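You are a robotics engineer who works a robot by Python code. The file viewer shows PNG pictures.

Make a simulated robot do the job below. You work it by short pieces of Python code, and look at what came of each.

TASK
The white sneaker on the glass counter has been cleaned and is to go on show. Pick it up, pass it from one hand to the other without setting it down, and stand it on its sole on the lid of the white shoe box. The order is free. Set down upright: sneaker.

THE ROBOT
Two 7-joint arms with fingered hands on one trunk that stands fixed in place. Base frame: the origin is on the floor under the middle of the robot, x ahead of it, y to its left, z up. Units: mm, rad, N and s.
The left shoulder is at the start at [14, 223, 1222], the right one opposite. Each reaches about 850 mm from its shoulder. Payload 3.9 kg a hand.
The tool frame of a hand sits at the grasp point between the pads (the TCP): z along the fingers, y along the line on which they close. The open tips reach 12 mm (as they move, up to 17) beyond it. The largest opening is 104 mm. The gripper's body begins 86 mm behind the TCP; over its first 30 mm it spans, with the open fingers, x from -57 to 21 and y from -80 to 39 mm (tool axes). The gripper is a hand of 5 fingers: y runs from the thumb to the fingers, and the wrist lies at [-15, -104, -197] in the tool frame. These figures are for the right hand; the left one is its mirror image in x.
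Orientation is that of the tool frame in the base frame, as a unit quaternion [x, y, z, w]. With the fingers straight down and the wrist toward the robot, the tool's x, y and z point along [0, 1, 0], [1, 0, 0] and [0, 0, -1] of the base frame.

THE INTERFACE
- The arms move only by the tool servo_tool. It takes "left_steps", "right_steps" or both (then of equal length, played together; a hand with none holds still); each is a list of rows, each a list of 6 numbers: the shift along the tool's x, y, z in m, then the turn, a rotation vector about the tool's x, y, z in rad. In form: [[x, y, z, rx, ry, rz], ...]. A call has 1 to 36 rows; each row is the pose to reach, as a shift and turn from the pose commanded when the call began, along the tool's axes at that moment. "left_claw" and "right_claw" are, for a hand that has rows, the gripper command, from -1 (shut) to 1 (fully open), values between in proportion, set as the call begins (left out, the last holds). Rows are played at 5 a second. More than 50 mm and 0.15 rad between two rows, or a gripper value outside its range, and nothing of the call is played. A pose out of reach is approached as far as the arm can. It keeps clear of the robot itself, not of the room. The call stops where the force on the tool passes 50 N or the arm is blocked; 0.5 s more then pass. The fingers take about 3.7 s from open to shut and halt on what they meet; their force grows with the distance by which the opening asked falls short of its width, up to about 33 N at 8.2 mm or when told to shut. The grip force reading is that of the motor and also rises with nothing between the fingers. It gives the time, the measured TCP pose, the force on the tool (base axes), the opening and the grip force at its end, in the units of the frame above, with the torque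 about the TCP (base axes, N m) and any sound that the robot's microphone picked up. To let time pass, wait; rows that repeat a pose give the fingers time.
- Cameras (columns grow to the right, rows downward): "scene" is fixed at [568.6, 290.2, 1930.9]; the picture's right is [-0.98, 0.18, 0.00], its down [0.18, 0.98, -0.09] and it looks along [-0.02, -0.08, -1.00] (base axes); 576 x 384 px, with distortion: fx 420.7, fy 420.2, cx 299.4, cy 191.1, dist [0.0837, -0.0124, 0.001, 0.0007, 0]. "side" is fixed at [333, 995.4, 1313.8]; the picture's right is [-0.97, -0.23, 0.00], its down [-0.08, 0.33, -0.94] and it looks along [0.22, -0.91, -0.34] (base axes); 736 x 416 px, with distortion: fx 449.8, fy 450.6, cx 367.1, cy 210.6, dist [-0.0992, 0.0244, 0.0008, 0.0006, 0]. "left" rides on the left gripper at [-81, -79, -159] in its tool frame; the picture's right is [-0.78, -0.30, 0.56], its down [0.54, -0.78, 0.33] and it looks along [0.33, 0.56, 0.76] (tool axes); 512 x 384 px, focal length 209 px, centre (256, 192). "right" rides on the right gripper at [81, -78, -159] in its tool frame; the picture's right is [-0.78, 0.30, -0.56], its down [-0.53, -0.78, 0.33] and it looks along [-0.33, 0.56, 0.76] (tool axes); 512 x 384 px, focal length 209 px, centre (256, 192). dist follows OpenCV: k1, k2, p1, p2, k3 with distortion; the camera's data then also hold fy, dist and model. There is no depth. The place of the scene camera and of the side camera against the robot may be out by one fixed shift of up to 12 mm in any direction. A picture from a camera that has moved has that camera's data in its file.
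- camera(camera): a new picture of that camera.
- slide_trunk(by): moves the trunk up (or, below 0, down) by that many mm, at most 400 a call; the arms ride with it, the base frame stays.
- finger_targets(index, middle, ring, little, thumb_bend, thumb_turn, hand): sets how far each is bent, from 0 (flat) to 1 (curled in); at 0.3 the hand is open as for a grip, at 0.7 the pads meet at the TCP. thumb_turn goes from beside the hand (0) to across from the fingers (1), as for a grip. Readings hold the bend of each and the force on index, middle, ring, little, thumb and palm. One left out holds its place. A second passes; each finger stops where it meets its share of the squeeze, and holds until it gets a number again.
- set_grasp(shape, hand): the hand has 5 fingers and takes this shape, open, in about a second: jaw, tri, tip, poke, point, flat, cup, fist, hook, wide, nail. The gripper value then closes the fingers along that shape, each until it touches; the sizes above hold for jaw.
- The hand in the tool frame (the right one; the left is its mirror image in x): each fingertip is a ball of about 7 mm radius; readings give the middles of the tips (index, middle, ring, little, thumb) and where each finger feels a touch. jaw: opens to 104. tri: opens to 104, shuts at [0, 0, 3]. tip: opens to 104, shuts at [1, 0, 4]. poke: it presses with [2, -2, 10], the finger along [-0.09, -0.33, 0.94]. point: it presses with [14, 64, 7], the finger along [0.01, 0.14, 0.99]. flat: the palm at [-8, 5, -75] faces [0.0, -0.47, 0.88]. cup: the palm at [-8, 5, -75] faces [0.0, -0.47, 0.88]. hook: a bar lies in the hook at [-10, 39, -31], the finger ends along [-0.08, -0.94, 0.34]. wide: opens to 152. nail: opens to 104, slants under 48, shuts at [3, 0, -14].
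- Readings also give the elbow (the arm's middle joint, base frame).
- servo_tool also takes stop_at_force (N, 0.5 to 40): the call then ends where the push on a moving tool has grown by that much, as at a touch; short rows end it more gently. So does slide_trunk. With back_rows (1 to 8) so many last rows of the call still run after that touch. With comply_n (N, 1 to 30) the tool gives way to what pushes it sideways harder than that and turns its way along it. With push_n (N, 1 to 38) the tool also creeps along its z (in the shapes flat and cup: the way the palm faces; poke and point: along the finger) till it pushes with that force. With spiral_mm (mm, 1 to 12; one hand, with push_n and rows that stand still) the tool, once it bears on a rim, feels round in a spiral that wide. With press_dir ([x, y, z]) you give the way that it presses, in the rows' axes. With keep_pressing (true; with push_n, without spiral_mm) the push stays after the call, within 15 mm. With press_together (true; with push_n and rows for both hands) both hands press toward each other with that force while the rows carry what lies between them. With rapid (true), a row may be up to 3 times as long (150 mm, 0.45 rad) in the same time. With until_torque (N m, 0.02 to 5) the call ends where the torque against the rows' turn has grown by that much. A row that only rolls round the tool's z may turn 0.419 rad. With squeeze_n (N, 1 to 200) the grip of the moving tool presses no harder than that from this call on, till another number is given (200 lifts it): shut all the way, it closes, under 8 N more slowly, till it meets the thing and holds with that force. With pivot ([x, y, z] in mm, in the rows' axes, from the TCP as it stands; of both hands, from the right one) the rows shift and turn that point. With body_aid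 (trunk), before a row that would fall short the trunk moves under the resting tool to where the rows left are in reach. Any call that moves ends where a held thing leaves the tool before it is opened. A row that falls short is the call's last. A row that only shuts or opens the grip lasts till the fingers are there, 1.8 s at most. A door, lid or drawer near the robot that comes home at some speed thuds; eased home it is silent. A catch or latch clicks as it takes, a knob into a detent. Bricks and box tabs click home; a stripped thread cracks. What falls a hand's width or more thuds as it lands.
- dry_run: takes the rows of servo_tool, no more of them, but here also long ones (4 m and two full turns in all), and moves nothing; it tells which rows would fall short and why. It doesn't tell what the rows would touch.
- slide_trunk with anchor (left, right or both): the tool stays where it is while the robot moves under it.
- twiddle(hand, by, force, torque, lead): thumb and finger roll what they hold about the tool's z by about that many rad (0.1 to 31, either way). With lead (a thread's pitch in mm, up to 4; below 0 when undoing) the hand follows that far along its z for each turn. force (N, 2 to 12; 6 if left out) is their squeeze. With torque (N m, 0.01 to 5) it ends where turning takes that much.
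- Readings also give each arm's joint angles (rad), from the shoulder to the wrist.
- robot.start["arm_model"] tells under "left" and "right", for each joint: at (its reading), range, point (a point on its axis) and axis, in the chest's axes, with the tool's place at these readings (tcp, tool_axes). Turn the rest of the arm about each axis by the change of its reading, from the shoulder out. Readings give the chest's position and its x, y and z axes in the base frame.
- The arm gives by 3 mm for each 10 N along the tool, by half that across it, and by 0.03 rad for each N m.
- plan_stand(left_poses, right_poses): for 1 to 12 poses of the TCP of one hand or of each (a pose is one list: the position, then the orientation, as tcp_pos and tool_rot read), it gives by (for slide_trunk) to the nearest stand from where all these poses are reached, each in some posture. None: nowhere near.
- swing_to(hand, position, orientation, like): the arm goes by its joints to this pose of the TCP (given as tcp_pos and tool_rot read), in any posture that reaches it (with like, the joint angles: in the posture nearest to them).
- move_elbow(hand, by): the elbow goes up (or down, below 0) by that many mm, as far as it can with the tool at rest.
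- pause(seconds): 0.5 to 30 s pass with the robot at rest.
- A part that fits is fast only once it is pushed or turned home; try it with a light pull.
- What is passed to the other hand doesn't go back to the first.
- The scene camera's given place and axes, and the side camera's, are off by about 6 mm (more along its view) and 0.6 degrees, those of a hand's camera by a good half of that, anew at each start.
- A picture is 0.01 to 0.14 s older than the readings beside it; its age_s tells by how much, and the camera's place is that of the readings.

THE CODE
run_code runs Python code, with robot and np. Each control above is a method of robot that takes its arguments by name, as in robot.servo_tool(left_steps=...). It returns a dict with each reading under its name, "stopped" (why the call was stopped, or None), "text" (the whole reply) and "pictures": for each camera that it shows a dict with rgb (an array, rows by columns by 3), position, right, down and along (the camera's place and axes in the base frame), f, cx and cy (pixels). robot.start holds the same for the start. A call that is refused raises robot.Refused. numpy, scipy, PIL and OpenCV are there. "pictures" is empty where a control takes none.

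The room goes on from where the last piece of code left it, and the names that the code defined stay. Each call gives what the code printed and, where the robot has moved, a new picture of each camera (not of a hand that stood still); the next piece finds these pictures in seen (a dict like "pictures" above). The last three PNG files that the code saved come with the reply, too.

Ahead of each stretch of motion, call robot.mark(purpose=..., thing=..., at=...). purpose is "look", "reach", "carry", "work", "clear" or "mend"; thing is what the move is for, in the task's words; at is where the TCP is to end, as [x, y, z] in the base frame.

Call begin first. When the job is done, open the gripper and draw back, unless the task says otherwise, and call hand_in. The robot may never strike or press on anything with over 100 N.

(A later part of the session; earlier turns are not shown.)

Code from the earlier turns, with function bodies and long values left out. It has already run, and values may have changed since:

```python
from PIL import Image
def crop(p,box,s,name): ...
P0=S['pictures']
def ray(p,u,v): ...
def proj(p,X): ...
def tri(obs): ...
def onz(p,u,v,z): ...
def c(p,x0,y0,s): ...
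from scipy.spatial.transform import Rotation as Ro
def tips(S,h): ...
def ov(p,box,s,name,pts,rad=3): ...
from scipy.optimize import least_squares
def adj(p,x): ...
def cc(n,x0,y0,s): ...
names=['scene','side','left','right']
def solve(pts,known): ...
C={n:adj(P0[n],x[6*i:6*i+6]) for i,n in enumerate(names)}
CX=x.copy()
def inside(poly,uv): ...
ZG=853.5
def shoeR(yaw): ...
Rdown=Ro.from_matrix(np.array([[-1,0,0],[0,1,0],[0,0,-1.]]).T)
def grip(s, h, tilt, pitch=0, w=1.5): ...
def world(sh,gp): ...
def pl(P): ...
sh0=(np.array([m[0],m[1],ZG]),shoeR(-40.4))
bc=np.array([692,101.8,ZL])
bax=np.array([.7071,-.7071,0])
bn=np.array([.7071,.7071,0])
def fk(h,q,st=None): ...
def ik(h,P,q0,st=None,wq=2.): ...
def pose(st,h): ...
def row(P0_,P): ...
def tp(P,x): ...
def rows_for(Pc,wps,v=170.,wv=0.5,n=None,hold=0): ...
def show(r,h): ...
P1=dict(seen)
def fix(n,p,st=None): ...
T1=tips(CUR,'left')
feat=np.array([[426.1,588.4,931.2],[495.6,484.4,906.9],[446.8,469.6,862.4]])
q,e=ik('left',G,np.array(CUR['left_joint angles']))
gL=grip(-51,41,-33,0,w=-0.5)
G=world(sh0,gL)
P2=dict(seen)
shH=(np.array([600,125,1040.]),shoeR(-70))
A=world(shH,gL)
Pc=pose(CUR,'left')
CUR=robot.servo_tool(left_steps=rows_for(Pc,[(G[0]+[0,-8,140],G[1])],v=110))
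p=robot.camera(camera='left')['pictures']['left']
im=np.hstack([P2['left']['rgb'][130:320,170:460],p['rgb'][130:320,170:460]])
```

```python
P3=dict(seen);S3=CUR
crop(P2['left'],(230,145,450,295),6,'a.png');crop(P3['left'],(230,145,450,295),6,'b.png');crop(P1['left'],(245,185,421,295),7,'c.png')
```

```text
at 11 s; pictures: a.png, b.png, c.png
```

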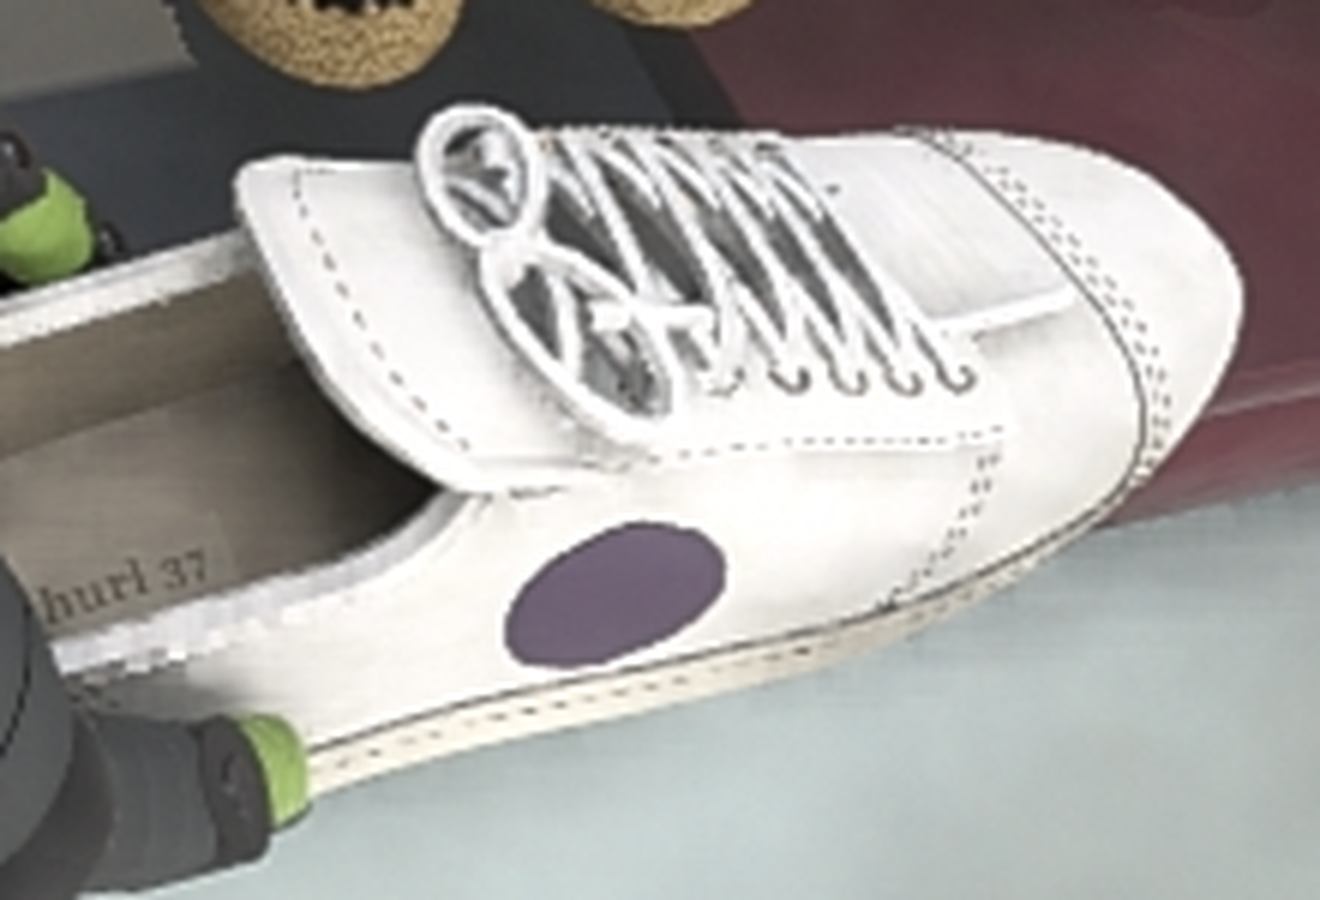

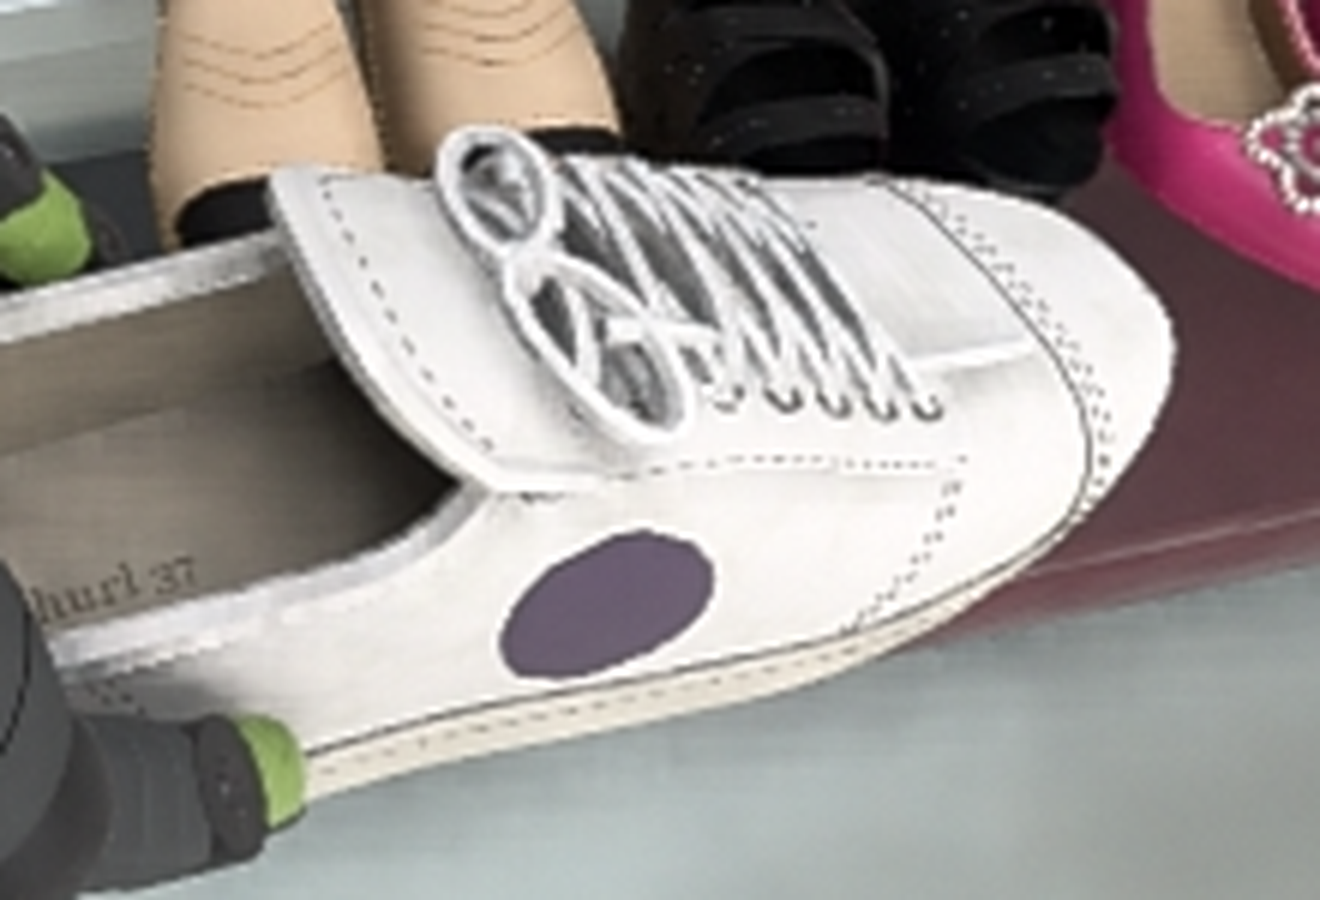

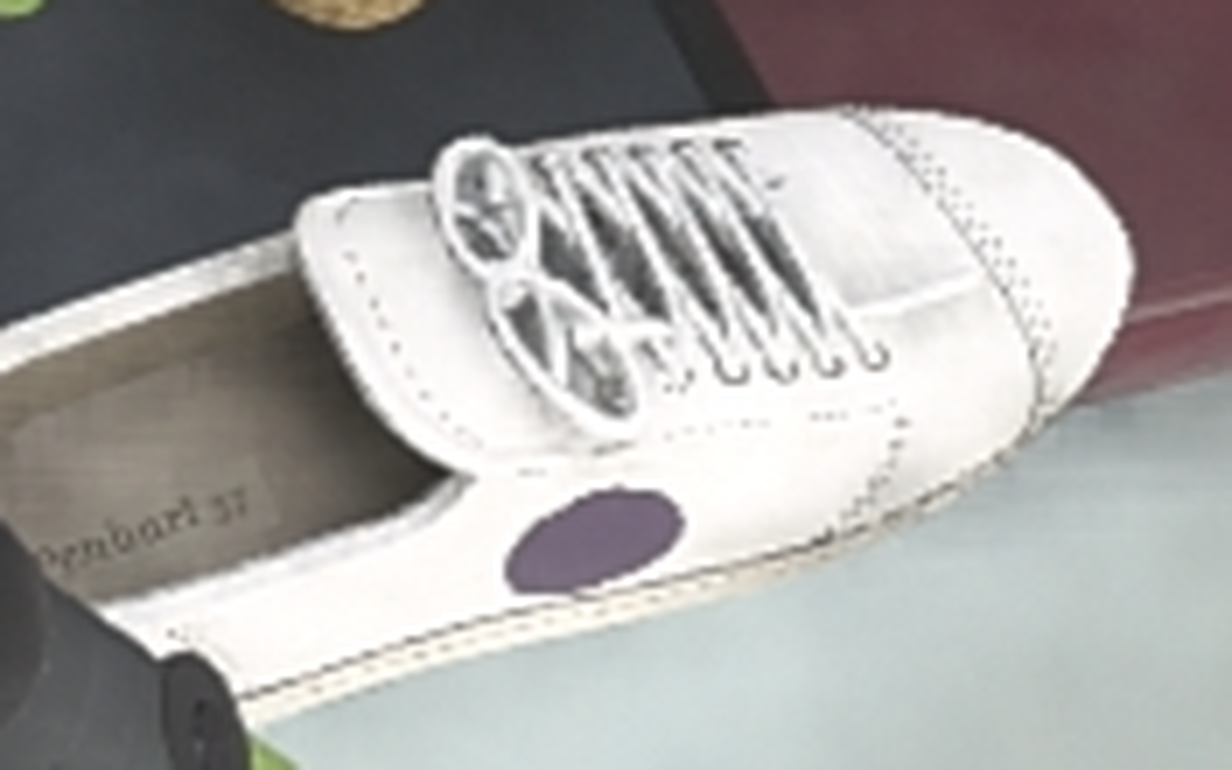

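```python
c1=c(fix('left',P1['left']),245,185,7);c2=c(fix('left',P2['left']),230,145,6);c3=c(fix('left',P3['left']),230,145,6)
F={'dot':((595,542),(615,595),(607,606)),'e1':((873,356),(956,377),(927,405)),'e2':((829,362),(903,380),(881,407)),'e4':((731,369),(790,375),(783,398)),
'knot':((505,272),(503,243),(520,260)),'seam':((822,541),(886,606),(848,629)),'37':((229,510),(186,570),(174,577)),'tipw':((978,280),(1078,296),(1032,343)),
'far':((776,182),(833,188),(810,224)),'tst':((350,203),(300,172),(328,180)),'cap':((860,118),(935,140),(895,188)),'corner':((895,405),(1000,431),(963,460))}
SM={}
for k,v in F.items():
    X,e=tri([c1(*v[0]),c2(*v[1])]);SM[k]=sh0[1].inv().apply(X-sh0[0]);print(k,SM[k],e)
def fitpose(obs,init,extra=None):
    def f(x):
        R=Ro.from_rotvec(x[3:])*init[1];t=init[0]+x[:3]
        e=[(proj(p,t+R.apply(X))[0]-[u,v]) for X,(p,u,v) in obs]
        e=np.concatenate(e)
        if extra: e=np.r_[e,extra(t,R)]
        return e
    o=least_squares(f,np.zeros(6),x_scale=[1,1,1,.01,.01,.01],loss='soft_l1')
    return (init[0]+o.x[:3],Ro.from_rotvec(o.x[3:])*init[1]),o.fun
def inv(P): return -P[1].inv().apply(P[0]),P[1].inv()
init=world(pose(S3,'left'),inv(gL))
sh3,e=fitpose([(SM[k],c3(*v[2])) for k,v in F.items()],init)
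print(e);print(sh3[0],sh3[1].as_euler('ZYX',degrees=True),init[0],init[1].as_euler('ZYX',degrees=True))
gL3=world(inv(sh3),pose(S3,'left'));print(gL3[0],(gL3[1]*Rdown.inv()).as_euler('XYZ',degrees=True))
```

```text
dot [ -1.  -36.7  58.9] [0.1 0.1]
e1 [ 56.7 -24.2  62.9] [0.1 0.1]
e2 [ 47.3 -23.5  66.1] [0.1 0.1]
e4 [ 25.1 -22.9  78.6] [0.2 0.2]
knot [-6.6 -2.  93.4] [0.2 0.2]
seam [ 44.1 -44.6  37.4] [0.1 0.1]
37 [-50.2  -4.8  29.2] [0.6 0.6]
tipw [ 84.  -17.   59.9] [0.2 0.2]
far [60.3 10.2 62.9] [0.4 0.4]
tst [-24.8  17.2  92.8] [0.5 0.5]
cap [92.4 21.7 50. ] [1.3 1.3]
corner [ 51.  -34.6  69.8] [0.7 0.7]
[-0.   0.  -0.3  0.8 -0.3  0.6 -0.4  0.1  0.1 -0.2  0.5 -0.1  0.  -0.3
  0.3 -0.6 -0.1  0.4  0.1 -0.1 -0.4 -0.4  0.5 -0.2]
[514.  511.3 987. ] [-40.2   4.3  -0.3] [517.2 507.3 993. ] [-40.1  -0.1  -0.3]
[-49.5  -1.6  43.3] [  0.  -37.4   0.1]
at 11 s; pictures: none, as the robot has not moved
```

```python
gL3=(np.array([-50.5,-1,42.5]),gL3[1])
shH=(np.array([600,130,1045.]),shoeR(-68))
A=world(shH,gL3);gR=grip(40,31,4,12,w=2);B=world(shH,gR)
preR=(B[0]+shH[1].apply([40,-8,80]),B[1])
Pl=pose(CUR,'left');Pr=pose(CUR,'right')
def mid(Pa,Pb,t,d=(0,0,0)): return (Pa[0]*(1-t)+Pb[0]*t+np.array(d,float),Pa[1]*Ro.from_rotvec((Pa[1].inv()*Pb[1]).as_rotvec()*t))
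ls=rows_for(Pl,[mid(Pl,A,.4,(5,0,22)),A],n=17);rs=rows_for(Pr,[mid(Pr,preR,.5,(0,-15,10)),preR],n=17)
t=robot.dry_run(left_steps=ls+[ls[-1]],right_steps=rs+[row(Pr,B)])['text'];print(t)
for yaw,off in[(-52,10),(-55,10),(-55,18),(-58,10),(-58,18),(-61,10)]:
    sh=(bc-10*bax-off*bn,shoeR(yaw));P=world(sh,gR)
    print(yaw,off,robot.dry_run(right_steps=[row(Pr,preR),row(Pr,B),row(Pr,(P[0]+[0,0,25],P[1])),row(Pr,P)])['text'].split('\n')[0][:150])
if t.startswith('every'):
    CUR=robot.servo_tool(left_steps=ls,right_steps=rs,right_claw=1);show(CUR,'left');show(CUR,'right');print(A[0],preR[0])
```

```text
every row is in reach
left fingertips at the last pose, as now bent (base frame): [[616.0, 183.0, 1086.0], [611.0, 196.0, 1076.0], [605.0, 210.0, 1069.0], [594.0, 227.0, 1071.0], [547.0, 161.0, 1083.0]]
right fingertips at the last pose, as now bent (base frame): [[666.0, 120.0, 1087.0], [674.0, 105.0, 1085.0], [680.0, 88.0, 1087.0], [681.0, 71.0, 1104.0], [562.0, 71.0, 1063.0]]
-52 10 right hand would fall short: row 3, 4 (row 3: joint 7 at its end (1 is at the shoulder); short by 20.0 mm and 0.052 rad; another posture of the arm re
-55 10 right hand would fall short: row 3, 4 (row 3: joint 7 at its end (1 is at the shoulder); short by 10.0 mm and 0.035 rad; another posture of the arm re
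-55 18 right hand would fall short: row 3, 4 (row 3: joint 7 at its end (1 is at the shoulder); short by 7.0 mm and 0.017 rad; another posture of the arm rea
-58 10 every row is in reach
-58 18 every row is in reach
-61 10 every row is in reach
stopped None clock 15.0 chest [-23.9, 0.1, 1220.8]
  left_tcp_pos [580.5, 174.6, 1085.6]
  left_tool_rot [0.529, 0.785, -0.178, 0.267]
  left_wrist_force [0.0, -0.1, -3.6]
  left_torque [0.19, 0.1, 0.04]
  left_grip_width 49.5
  left_finger_force 28.2
  left_shape jaw
  left_bend [0.49, 0.49, 0.49, 0.54, 0.53, 1.0]
  left_finger forces [13.1, 8.9, 5.7, 1.3, 27.5, 0.0]
  left_fingertips [[-5.3, 34.9, 3.6], [12.3, 34.3, 4.0], [27.2, 34.8, -0.5], [41.6, 31.3, -13.4], [0.3, -36.8, 3.1]]
  left_touch [[-5.7, 31.1, 4.9], [12.1, 31.0, 3.9], [29.5, 30.8, 1.6], [44.1, 26.4, -9.9], [1.2, -31.8, 4.5]]
  left_joint angles [0.782, 0.382, -0.237, 1.82, 0.559, -1.553, 1.028]
  left_elbow [239.5, 340.2, 1013.1]
  left joints allow a turn about the tool's z of [3.491, -2.269]
stopped None clock 15.0 chest [-23.9, 0.1, 1220.8]
  right_tcp_pos [625.2, 51.7, 1157.3]
  right_tool_rot [0.553, 0.826, 0.106, 0.031]
  right_wrist_force [-0.2, 0.4, 1.1]
  right_torque [0.0, 0.01, -0.01]
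  right_grip_width 103.7
  right_finger_force 0.0
  right_shape jaw
  right_bend [0.3, 0.3, 0.3, 0.3, 0.3, 0.97]
  right_finger forces [0.0, 0.0, 0.0, 0.1, 0.0, 0.0]
  right_fingertips [[6.0, 58.6, 2.9], [-11.4, 58.8, 4.0], [-28.3, 59.4, -0.2], [-43.1, 56.2, -18.5], [1.0, -59.1, 1.9]]
  right_joint angles [1.854, 0.225, -1.656, 1.257, -1.854, 0.93, -2.313]
  right_elbow [326.3, -277.2, 1307.3]
  right joints allow a turn about the tool's z of [1.396, -0.349]
[ 580.2  176.4 1087.5] [ 624.4   53.6 1156. ]
at 15 s; pictures: scene, right, left, side
```

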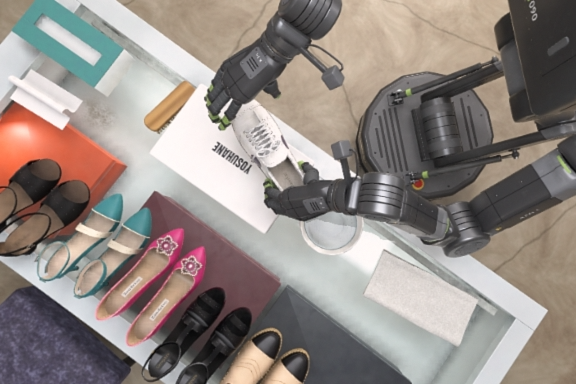

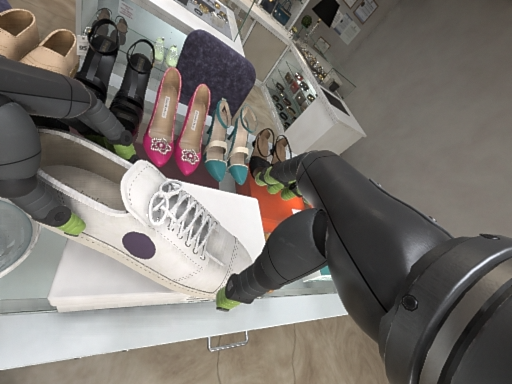

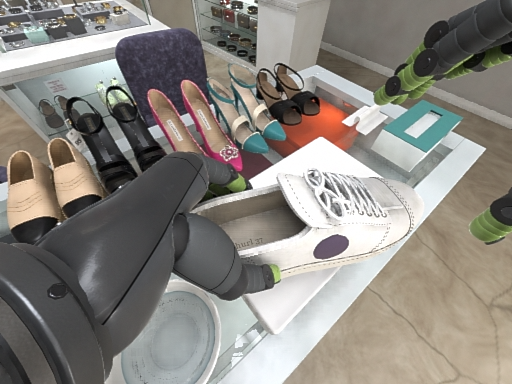

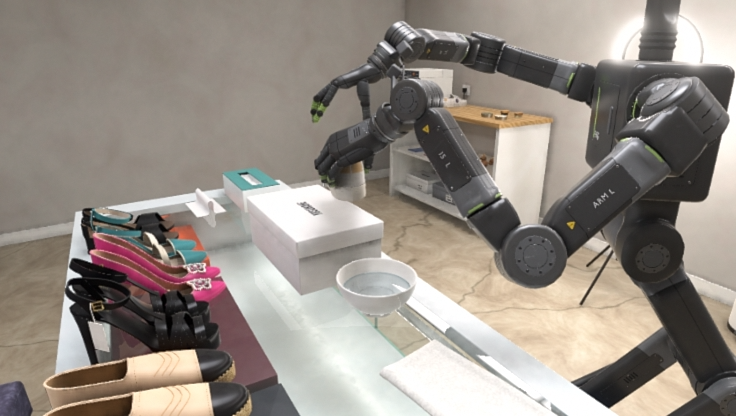

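```python
P4=dict(seen);S4=CUR
crop(P4['left'],(230,145,450,295),6,'a.png');crop(P4['right'],(40,140,260,310),6,'b.png');crop(P4['scene'],(190,80,340,230),6,'c.png')
```

```text
at 15 s; pictures: a.png, b.png, c.png
```

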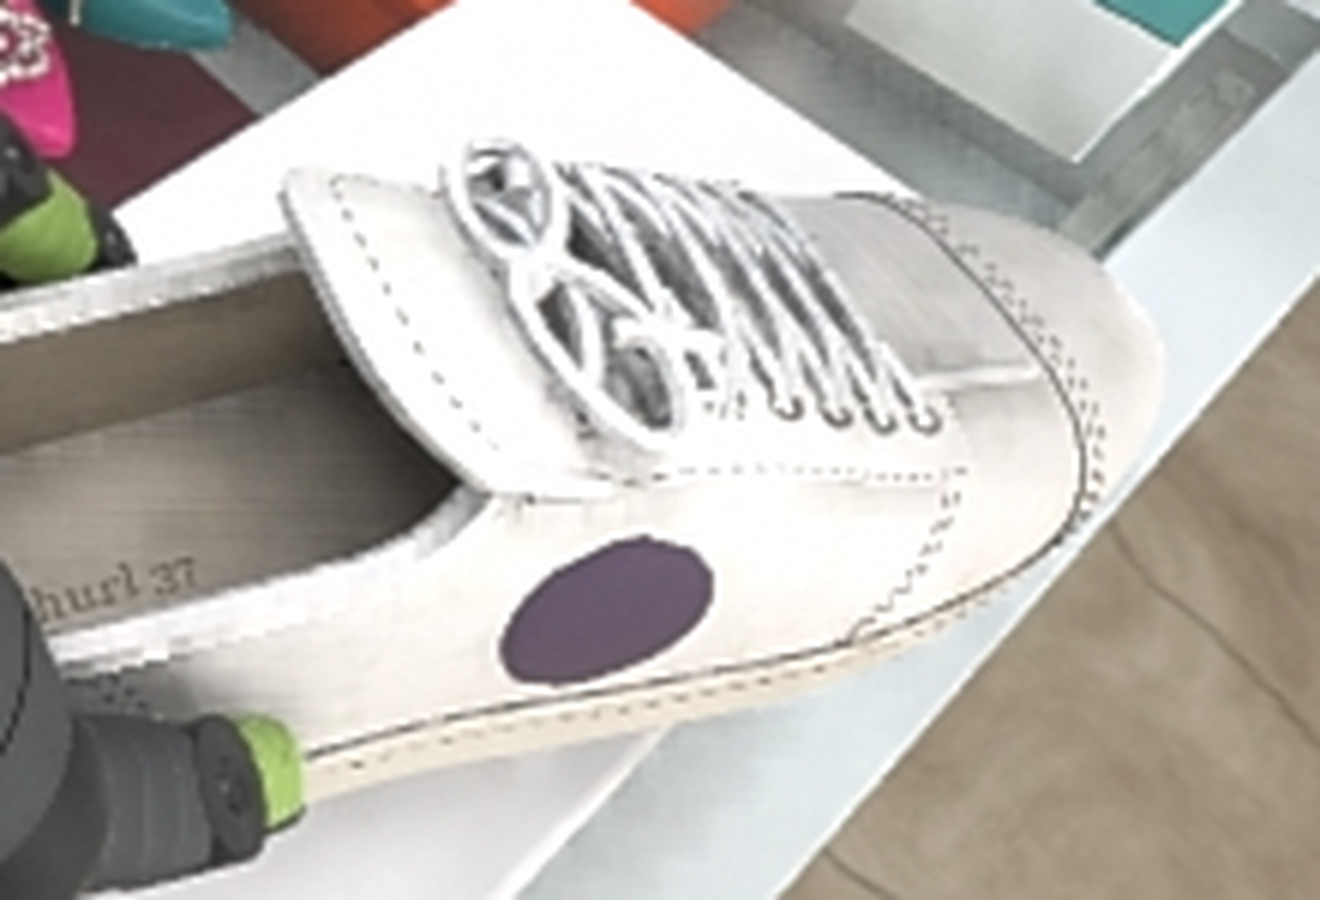

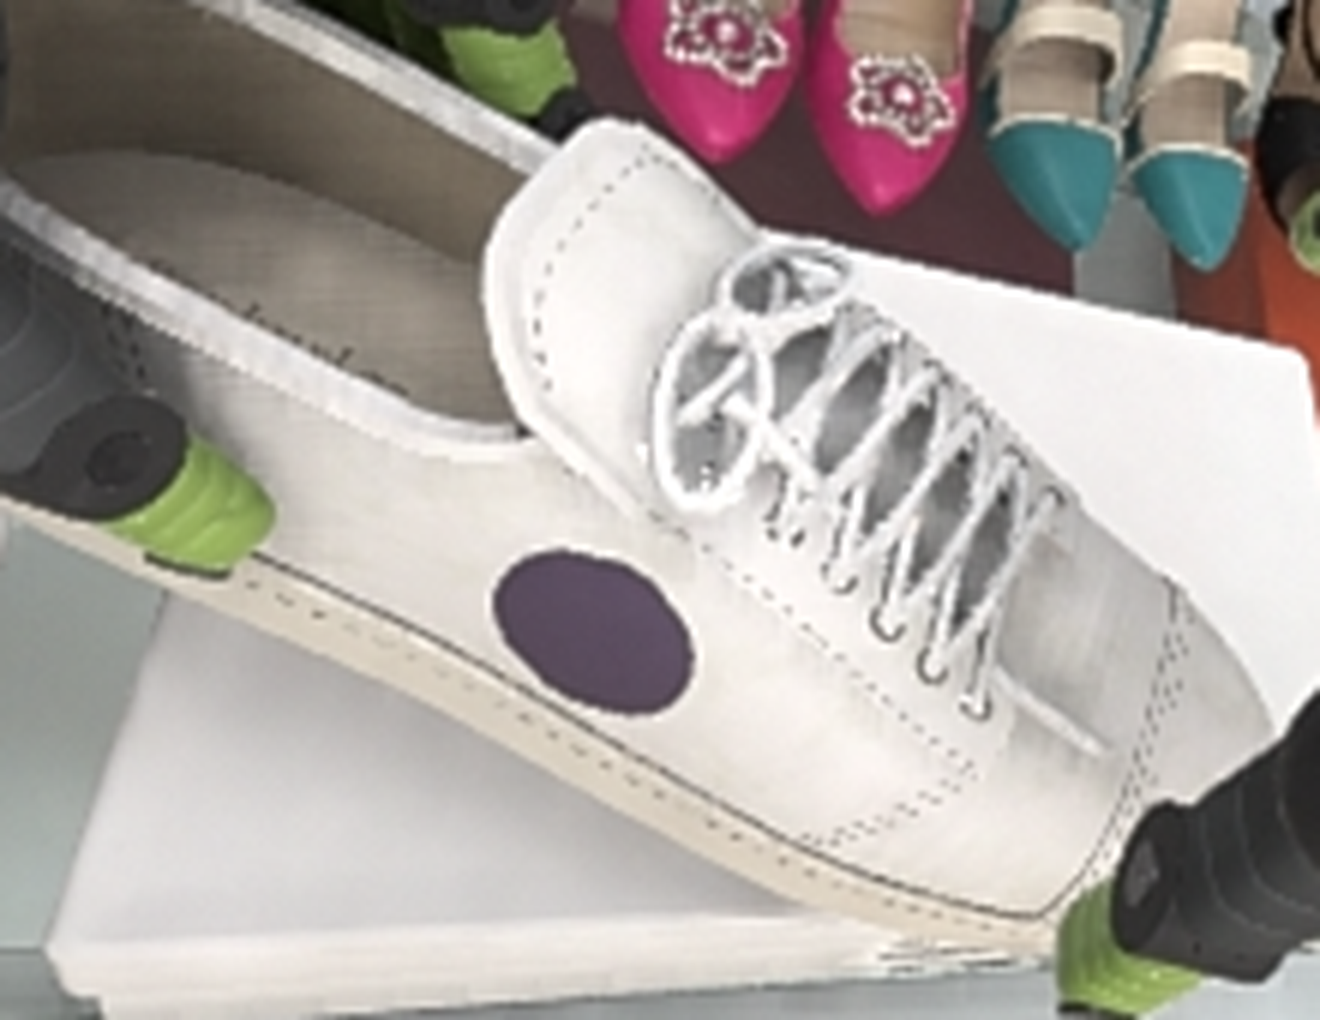

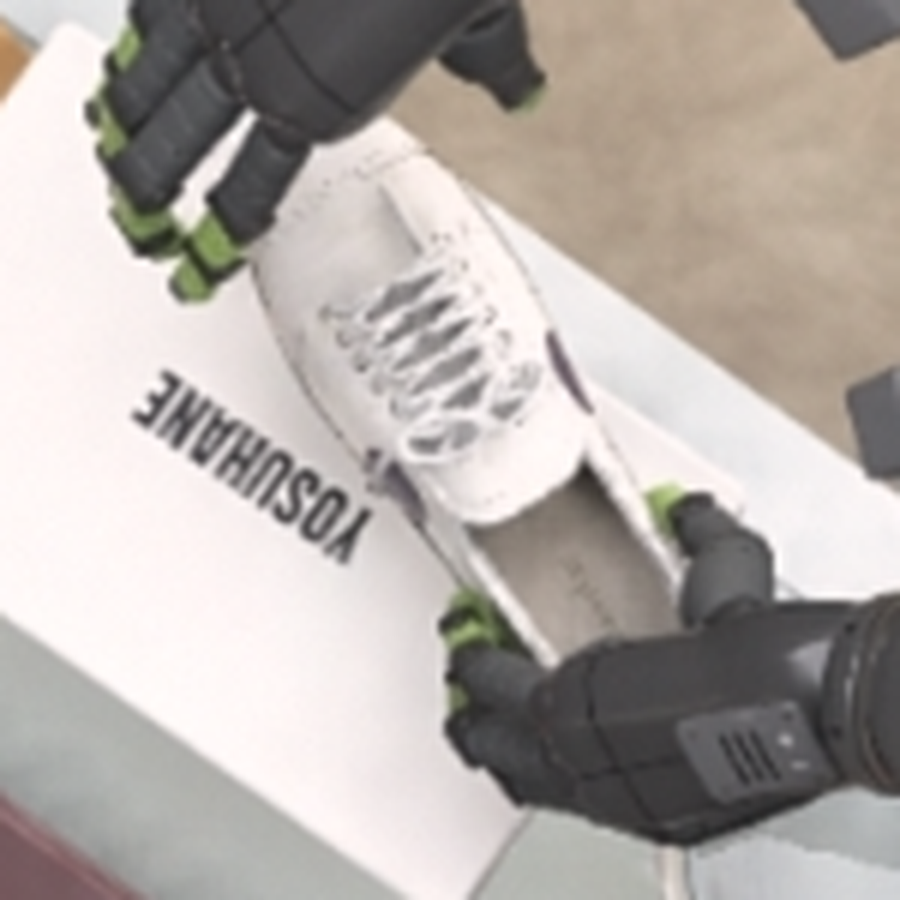

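```python
c4=c(fix('left',P4['left']),230,145,6);r4=c(fix('right',P4['right']),40,140,6);s4=c(C['scene'],190,80,6);s0=c(C['scene'],256,240,6);l0=c(C['left'],220,130,6)
F4={'dot':((607,611),(594,632)),'e1':((924,419),(977,705)),'e2':((879,420),(932,667)),'e4':((788,406),(840,575)),'knot':((526,271),(735,322)),'seam':((848,638),(800,848)),
'tipw':((1032,368),(1106,754)),'tst':((340,183),(662,152)),'corner':((960,473),(978,772))}
for k,v in F4.items():
    X,e=tri([c4(*v[0]),r4(*v[1])]);print(k,shH[1].inv().apply(X-shH[0]),SM[k],e)
keys=list(F4)
rest={k:[c1(*F[k][0]),c2(*F[k][1])] for k in keys};now={k:[c4(*F4[k][0]),r4(*F4[k][1])] for k in keys}
rest['dot']+=[s0(541,410),l0(446,476)];now['dot'].append(s4(569,370))
rest['tipw'].append(s0(320,347));now['tipw'].append(s4(385,185))
rest['knot']+=[s0(527,523),l0(322,453)];now['knot'].append(s4(485,424))
def f(x):
    R=Ro.from_rotvec(x[3:6])*shH[1];t=shH[0]+x[:3];e=[]
    for k,X in zip(keys,x[6:].reshape(-1,3)):
        for p,u,v in rest[k]: e+=list(proj(p,tp(sh0,X))[0]-[u,v])
        for p,u,v in now[k]: e+=list(proj(p,t+R.apply(X))[0]-[u,v])
    return np.array(e)
o=least_squares(f,np.r_[np.zeros(6),np.ravel([SM[k] for k in keys])],x_scale='jac',loss='soft_l1')
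sh4=(shH[0]+o.x[:3],Ro.from_rotvec(o.x[3:6])*shH[1]);SM2=dict(zip(keys,o.x[6:].reshape(-1,3)))
print(sh4[0],sh4[1].as_euler('ZYX',degrees=True),np.abs(o.fun).max(),o.fun.std());print(SM2)
s,e=fitpose([(SM[k],c4(*F4[k][0])) for k in keys],shH);print('left only',s[0],s[1].as_euler('ZYX',degrees=True))
for uv in[(255,280),(285,360),(330,425),(440,555),(470,195),(520,265),(548,325),(620,455)]:
    print(uv,tp(inv(sh4),onz(*s4(*uv),sh4[0][2]+28)))
```

```text
dot [  5.8 -34.3  46.7] [ -1.  -36.7  58.9] [0.1 0.1]
e1 [ 64.5 -21.9  52.5] [ 56.7 -24.2  62.9] [0.2 0.2]
e2 [ 53.8 -21.7  57.3] [ 47.3 -23.5  66.1] [0.3 0.3]
e4 [ 32.2 -21.   70.3] [ 25.1 -22.9  78.6] [0.5 0.5]
knot [-0.6  0.8 84.7] [-6.6 -2.  93.4] [0.6 0.6]
seam [ 52.4 -43.4  23.3] [ 44.1 -44.6  37.4] [0.6 0.6]
tipw [ 91.6 -17.4  47.8] [ 84.  -17.   59.9] [0.2 0.2]
tst [-22.4  15.4  93.1] [-24.8  17.2  92.8] [0.9 0.9]
corner [ 71.1 -28.8  44.3] [ 51.  -34.6  69.8] [0.2 0.2]
[ 600.2  127.1 1040.4] [-68.3   1.1  -1.3] 2.552595960523945 0.6252746558539182
{'dot': array([  2.4, -34.7,  51. ]), 'e1': array([ 60.4, -22.4,  58.2]), 'e2': array([ 49.8, -22.2,  62.7]), 'e4': array([ 28. , -21.5,  74.7]), 'knot': array([-5.1, -0.7, 90.1]), 'seam': array([ 49.3, -43. ,  28.2]), 'tipw': array([ 88.6, -16.1,  53.8]), 'tst': array([-26.6,  14.3,  96.9]), 'corner': array([ 66.7, -29.3,  50.3])}
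left only [ 601.7  127.5 1039.6] [-68.7   0.8   0. ]
(255, 280) [90.2 37.1 30.5]
(285, 360) [61.5 42.6 30.1]
(330, 425) [34.5 41.1 29.6]
(440, 555) [-22.7  32.5  28.3]
(470, 195) [ 77.3 -40.1  28.6]
(520, 265) [ 47.8 -42.   28. ]
(548, 325) [ 25.3 -39.3  27.6]
(620, 455) [-25.4 -36.8  26.7]
at 15 s; pictures: none, as the robot has not moved
```

```python
sh4=(np.array([600.6,127.3,1040.2]),Ro.from_euler('ZYX',[-68.4,1.0,-0.6],degrees=True))
gR=grip(37,31,4,12,w=-1);B=world(sh4,gR);Pr=pose(CUR,'right')
robot.mark(purpose='reach',thing='white sneaker',at=[float(v) for v in B[0]])
rs=rows_for(Pr,[(B[0]+sh4[1].apply([17,0,42]),B[1]),B],v=75)
CUR=robot.servo_tool(right_steps=rs);show(CUR,'right');print(B[0],CUR['left_wrist_force'] if 'left_wrist_force' in CUR else None)
if CUR['stopped'] is None and np.linalg.norm(CUR['right_wrist_force'])<4 and max(CUR['right_finger forces'])<1 and np.linalg.norm(pose(CUR,'right')[0]-B[0])<5:
    CUR=robot.servo_tool(right_steps=[[0]*6]*2,right_claw=-1,squeeze_n=28);show(CUR,'right');show(CUR,'left')
```

```text
stopped None clock 17.3 chest [-23.9, 0.4, 1221.0]
  right_tcp_pos [610.7, 91.3, 1069.5]
  right_tool_rot [0.555, 0.825, 0.108, 0.02]
  right_wrist_force [0.9, 0.6, -1.4]
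  right_torque [-0.03, -0.02, 0.01]
  right_grip_width 103.7
  right_finger_force 0.2
  right_shape jaw
  right_bend [0.3, 0.3, 0.3, 0.3, 0.3, 0.97]
  right_finger forces [0.1, 0.0, 0.0, 0.0, 0.0, 0.0]
  right_fingertips [[6.0, 58.6, 2.9], [-11.4, 58.8, 4.0], [-28.3, 59.4, -0.2], [-43.1, 56.2, -18.5], [1.0, -59.1, 1.9]]
  right_joint angles [1.74, 0.15, -1.749, 1.283, -2.023, 0.836, -2.103]
  right_elbow [336.8, -253.0, 1268.8]
  right joints allow a turn about the tool's z of [1.396, -0.349]
[ 613.8   92.2 1070.6] [-0.5, 0.6, -3.0]
stopped None clock 19.1 chest [-23.9, 0.3, 1221.0]
  right_tcp_pos [610.5, 91.0, 1069.7]
  right_tool_rot [0.554, 0.826, 0.107, 0.018]
  right_wrist_force [-0.5, 0.7, 0.0]
  right_mean force [-0.02, 0.1, 0.05]
  right_torque [-0.04, 0.14, 0.07]
  right_grip_width 75.5
  right_finger_force 27.8
  right_shape jaw
  right_bend [0.4, 0.39, 0.4, 0.44, 0.45, 0.99]
  right_finger forces [14.7, 7.9, 4.3, 0.0, 26.4, 0.0]
  right_fingertips [[6.1, 46.1, 4.4], [-10.9, 47.0, 3.8], [-27.8, 47.4, -0.3], [-42.5, 42.2, -12.9], [1.0, -44.6, 3.0]]
  right_touch [[4.5, 41.2, 3.3], [-11.1, 43.0, 4.2], [-25.8, 42.1, 1.4], None, [-0.3, -38.8, 3.6]]
  right_joint angles [1.74, 0.15, -1.749, 1.279, -2.016, 0.836, -2.112]
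  right_elbow [337.0, -250.5, 1270.8]
  right joints allow a turn about the tool's z of [1.396, -0.349]
stopped None clock 19.1 chest [-23.9, 0.3, 1221.0]
  left_tcp_pos [580.6, 174.7, 1085.6]
  left_tool_rot [0.53, 0.785, -0.176, 0.266]
  left_wrist_force [0.7, 0.8, -4.1]
  left_mean force [-0.25, -0.1, -3.41]
  left_torque [0.27, 0.0, -0.09]
  left_grip_width 49.5
  left_finger_force 28.0
  left_shape jaw
  left_bend [0.49, 0.48, 0.49, 0.54, 0.53, 1.0]
  left_finger forces [13.5, 8.5, 6.5, 1.0, 26.9, 0.1]
  left_fingertips [[-4.8, 35.7, 4.1], [12.3, 34.3, 4.0], [28.0, 34.8, 0.7], [42.7, 31.2, -11.7], [1.1, -36.6, 2.8]]
  left_touch [[-5.1, 31.6, 3.8], [11.9, 30.9, 3.9], [29.0, 32.1, 2.5], [44.1, 28.1, -8.6], [1.3, -32.6, 4.2]]
  left_joint angles [0.78, 0.384, -0.237, 1.82, 0.557, -1.55, 1.025]
  left_elbow [237.3, 345.0, 1013.6]
at 19 s; pictures: scene, right, side
```

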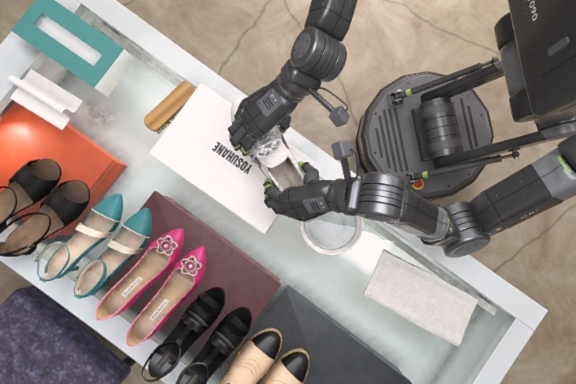

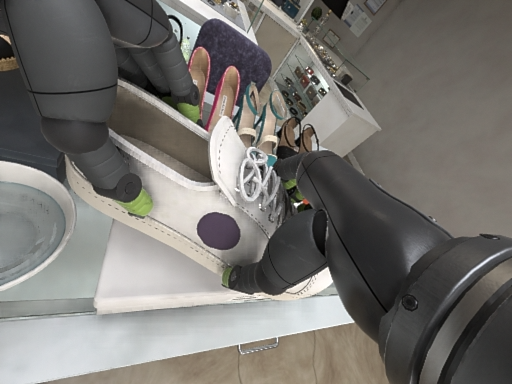

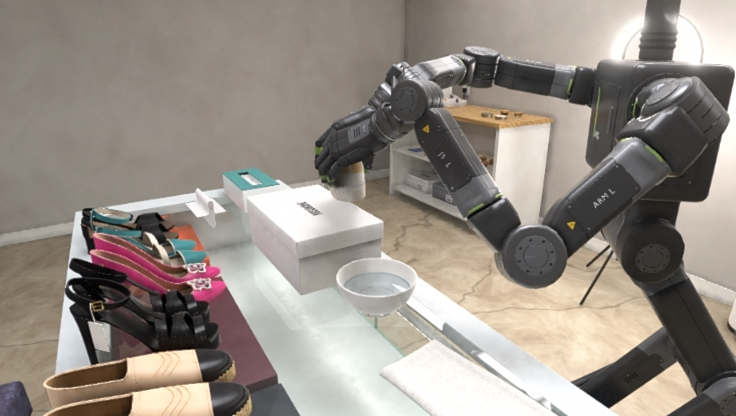

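```python
P5=dict(seen);S5=CUR
Pl=pose(CUR,'left')
back=(Pl[0]+sh4[1].apply([-170,-35,85]),Pl[1])
ls=rows_for(Pl,[(Pl[0]+sh4[1].apply([-60,0,42]),Pl[1]),back],v=150)
t=robot.dry_run(left_steps=ls)['text'];print(t)
robot.mark(purpose='clear',thing='white sneaker',at=[float(v) for v in back[0]])
CUR=robot.servo_tool(left_steps=[[0]*6],left_claw=1);print(CUR['stopped'],CUR['left_grip_width'],CUR['left_finger forces'],CUR['right_finger forces'],CUR['right_wrist_force'])
if t.startswith('every') and CUR['left_grip_width']>90 and max(CUR['left_finger forces'])<1 and CUR['right_grip_width']>68:
    CUR=robot.servo_tool(left_steps=ls);show(CUR,'left');show(CUR,'right')
p6=robot.camera(camera='right')['pictures']['right']
crop(P5['right'],(40,50,340,310),4,'a.png');crop(p6,(40,50,340,310),4,'b.png')
```

```text
every row is in reach
left fingertips at the last pose, as now bent (base frame): [[522.0, 327.0, 1174.0], [517.0, 340.0, 1164.0], [511.0, 354.0, 1157.0], [500.0, 371.0, 1159.0], [453.0, 305.0, 1171.0]]
None 96.6 [0.0, 0.1, 0.0, 0.0, 0.1, 0.0] [14.1, 8.0, 5.0, 0.0, 26.2, 0.0] [-0.5, 0.3, 0.5]
stopped None clock 23.4 chest [-24.2, 1.9, 1221.6]
  left_tcp_pos [486.3, 321.0, 1174.9]
  left_tool_rot [0.53, 0.785, -0.177, 0.268]
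  left_wrist_force [-0.1, -0.4, 0.4]
  left_torque [-0.03, 0.02, 0.01]
  left_grip_width 96.6
  left_finger_force 0.1
  left_shape jaw
  left_bend [0.31, 0.3, 0.3, 0.3, 0.34, 0.98]
  left_finger forces [0.0, 0.0, 0.1, 0.0, 0.0, 0.1]
  left_fingertips [[-6.4, 58.6, 2.8], [11.0, 59.5, 4.7], [27.9, 59.1, 0.4], [43.5, 56.2, -19.5], [0.3, -60.4, 1.0]]
  left_joint angles [0.764, 0.794, 0.066, 1.965, 1.035, -1.717, 0.99]
  left_elbow [182.5, 456.7, 1068.2]
  left joints allow a turn about the tool's z of [2.618, -2.618]
stopped None clock 23.4 chest [-24.2, 1.9, 1221.6]
  right_tcp_pos [611.4, 92.5, 1068.8]
  right_tool_rot [0.555, 0.824, 0.108, 0.02]
  right_wrist_force [-0.2, -0.3, -0.2]
  right_torque [-0.08, -0.04, 0.0]
  right_grip_width 72.7
  right_finger_force 27.9
  right_shape jaw
  right_bend [0.4, 0.39, 0.4, 0.44, 0.47, 0.99]
  right_finger forces [14.0, 8.0, 5.0, 0.0, 26.2, 0.0]
  right_fingertips [[6.1, 46.1, 4.4], [-10.9, 47.0, 3.8], [-27.1, 47.3, -0.1], [-42.5, 42.2, -12.9], [0.1, -44.2, 3.2]]
  right_touch [[5.7, 42.3, 2.5], [-11.3, 41.3, 4.5], [-27.1, 41.8, 1.3], None, [-0.7, -38.7, 4.1]]
  right_joint angles [1.74, 0.152, -1.751, 1.281, -2.023, 0.834, -2.107]
  right_elbow [337.6, -253.4, 1271.7]
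at 24 s; pictures: scene, left, side, a.png, b.png
```

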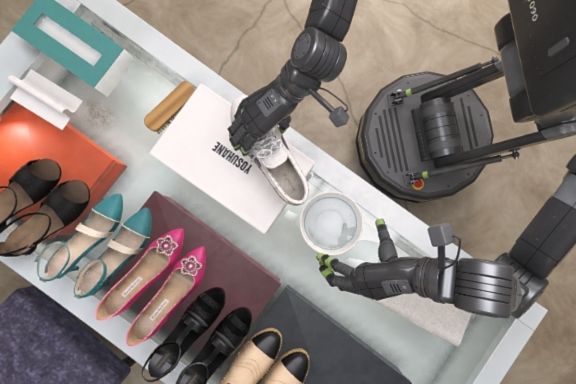

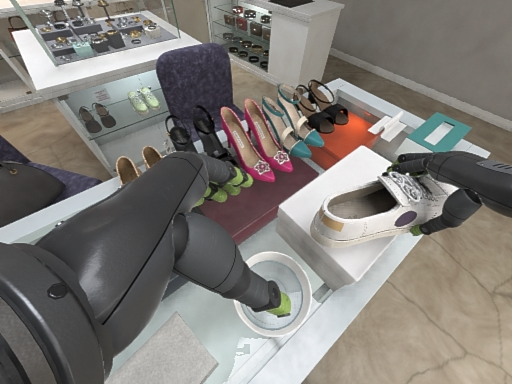

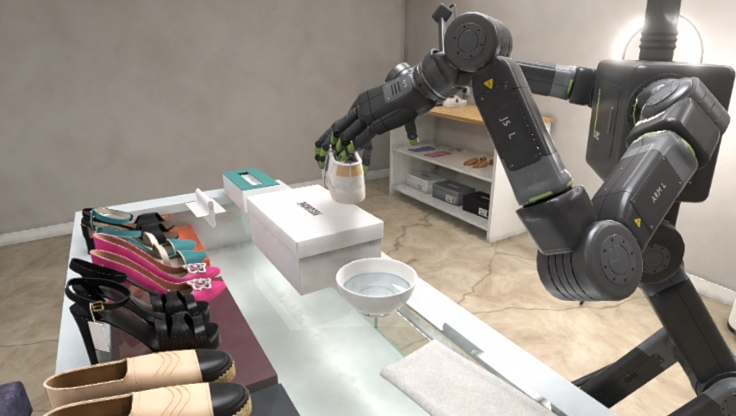

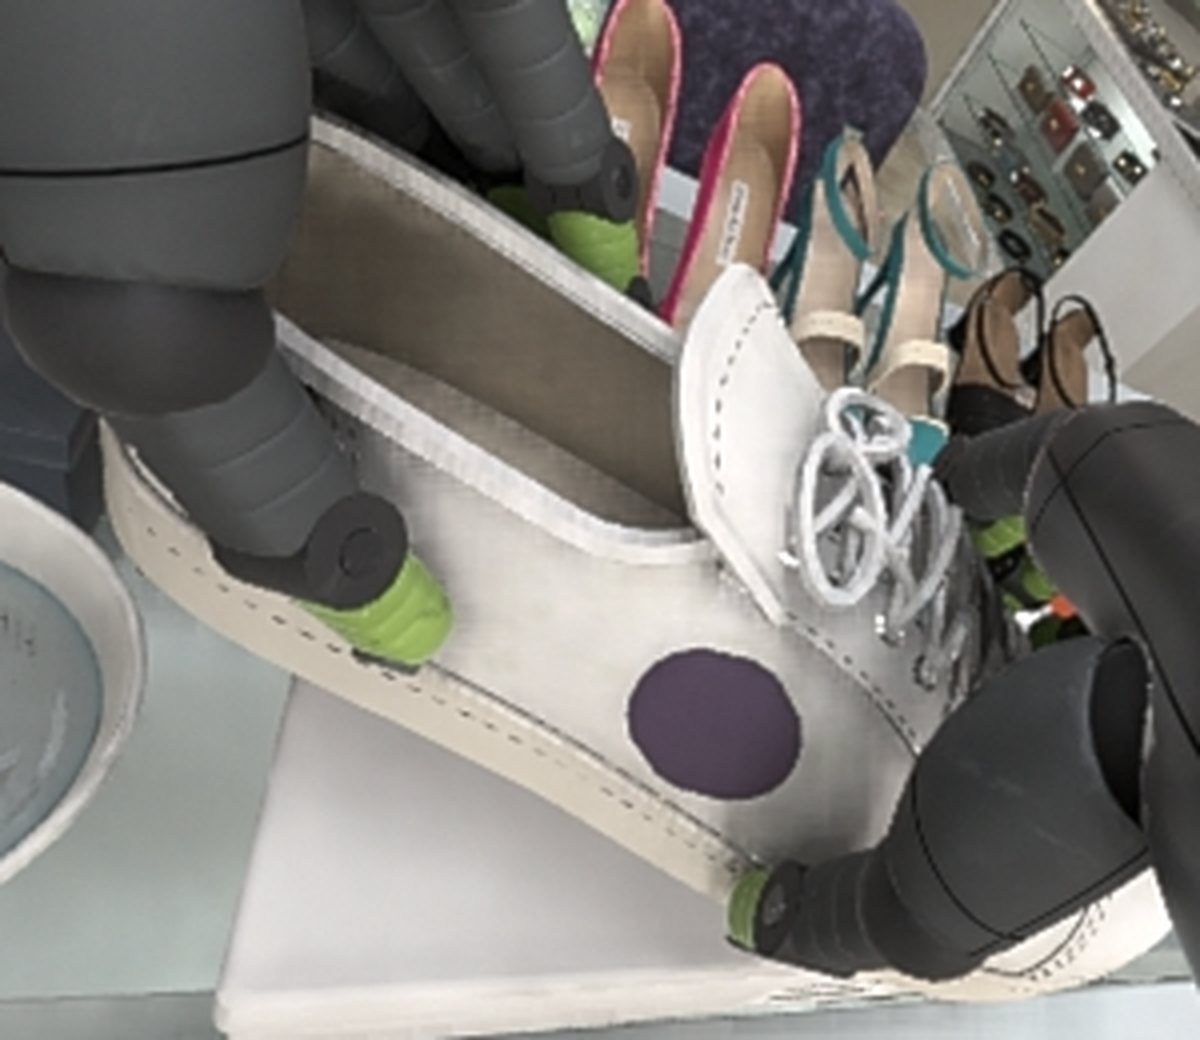

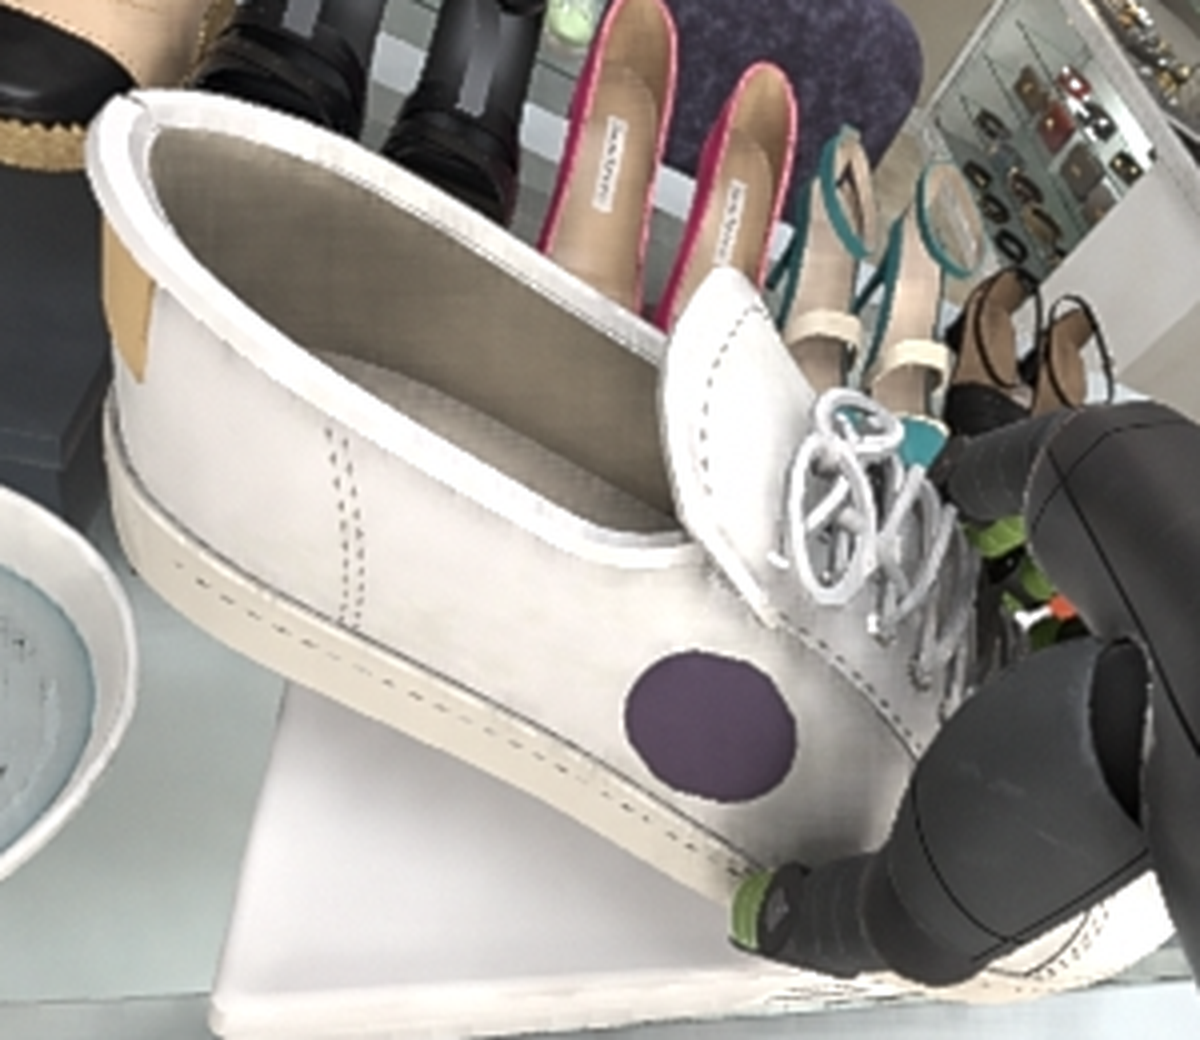

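```python
P6=dict(seen);P6['right']=p6;S6=CUR
r6=c(fix('right',p6),40,50,4)
SM2['heel']=tp(inv(sh0),[426.1,588.4,931.2])
obs=[(SM2['dot'],r6(711,726)),(SM2['knot'],r6(825,438)),(SM2['tst'],r6(759,302)),(SM2['heel'],r6(128,96)),(SM2['e4'],r6(922,675))]
sh6,e=fitpose(obs,sh4);print(e,sh6[0],sh6[1].as_euler('ZYX',degrees=True))
mp=np.array([SM2[k] for k in('dot','knot','tst','heel','e1')]+[[-120,0,0],[-100,-26,0],[-100,26,0],[-70,-33,0],[-70,33,0],[-20,-35,0],[30,-39,0]])
ov(fix('left',P6['left']),(290,140,490,280),6,'a.png',tp(sh6,mp));ov(C['side'],(300,120,430,230),7,'b.png',tp(sh6,mp));ov(C['scene'],(210,80,330,220),6,'c.png',tp(sh6,mp))
print([robot.camera(camera='right').get('right_wrist_force') for i in range(4)])
Pr=pose(CUR,'right');gR6=world(inv(sh6),Pr);print(gR6[0],(gR6[1]*Rdown.inv()).as_euler('XYZ',degrees=True),tp(gR6,CUR['right_fingertips']))
for yaw,off in[(-53,8),(-55,0),(-55,8),(-57,0),(-57,8),(-59,5),(-61,5)]:
    sh=(bc-9*bax-off*bn,shoeR(yaw));P=world(sh,gR6)
    print(yaw,off,robot.dry_run(right_steps=[row(Pr,(P[0]+[0,0,25],P[1])),row(Pr,(P[0]-[0,0,6],P[1])),row(Pr,(P[0]+[-10,-6,70],P[1]))])['text'].split('\n')[0][:150])
```

```text
[-0.   0.5  0.5  1.2 -0.4 -0.6  0.1 -0.1 -0.1 -0.7] [ 598.2  124.7 1042. ] [-69.   -2.2  -1. ]
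[None, None, None, None]
[35.8  0.3 25.5] [12.6  7.4  0.1] [[ 29.   46.1  32. ]
 [ 46.   47.3  30.7]
 [ 62.5  47.3  32.5]
 [ 79.5  40.   41.9]
 [ 35.3 -42.1  12.7]]
-53 8 right hand would fall short: row 1, 2, 3 (row 1: joint 7 at its end (1 is at the shoulder); short by 21.0 mm and 0.052 rad; another posture of the arm
-55 0 right hand would fall short: row 1, 2, 3 (row 1: joint 7 at its end (1 is at the shoulder); short by 20.0 mm and 0.052 rad; another posture of the arm
-55 8 right hand would fall short: row 1, 2, 3 (row 1: joint 7 at its end (1 is at the shoulder); short by 15.0 mm and 0.035 rad; another posture of the arm
-57 0 right hand would fall short: row 1, 2, 3 (row 1: joint 7 at its end (1 is at the shoulder); short by 12.0 mm and 0.035 rad; another posture of the arm
-57 8 right hand would fall short: row 1, 2, 3 (row 1: joint 7 at its end (1 is at the shoulder); short by 9.0 mm and 0.017 rad; another posture of the arm 
-59 5 right hand would fall short: row 1, 2 (row 1: joint 7 at its end (1 is at the shoulder); short by 3.0 mm and 0.0 rad; another posture of the arm reach
-61 5 every row is in reach
at 27 s; pictures: scene, side, a.png, b.png, c.png
```

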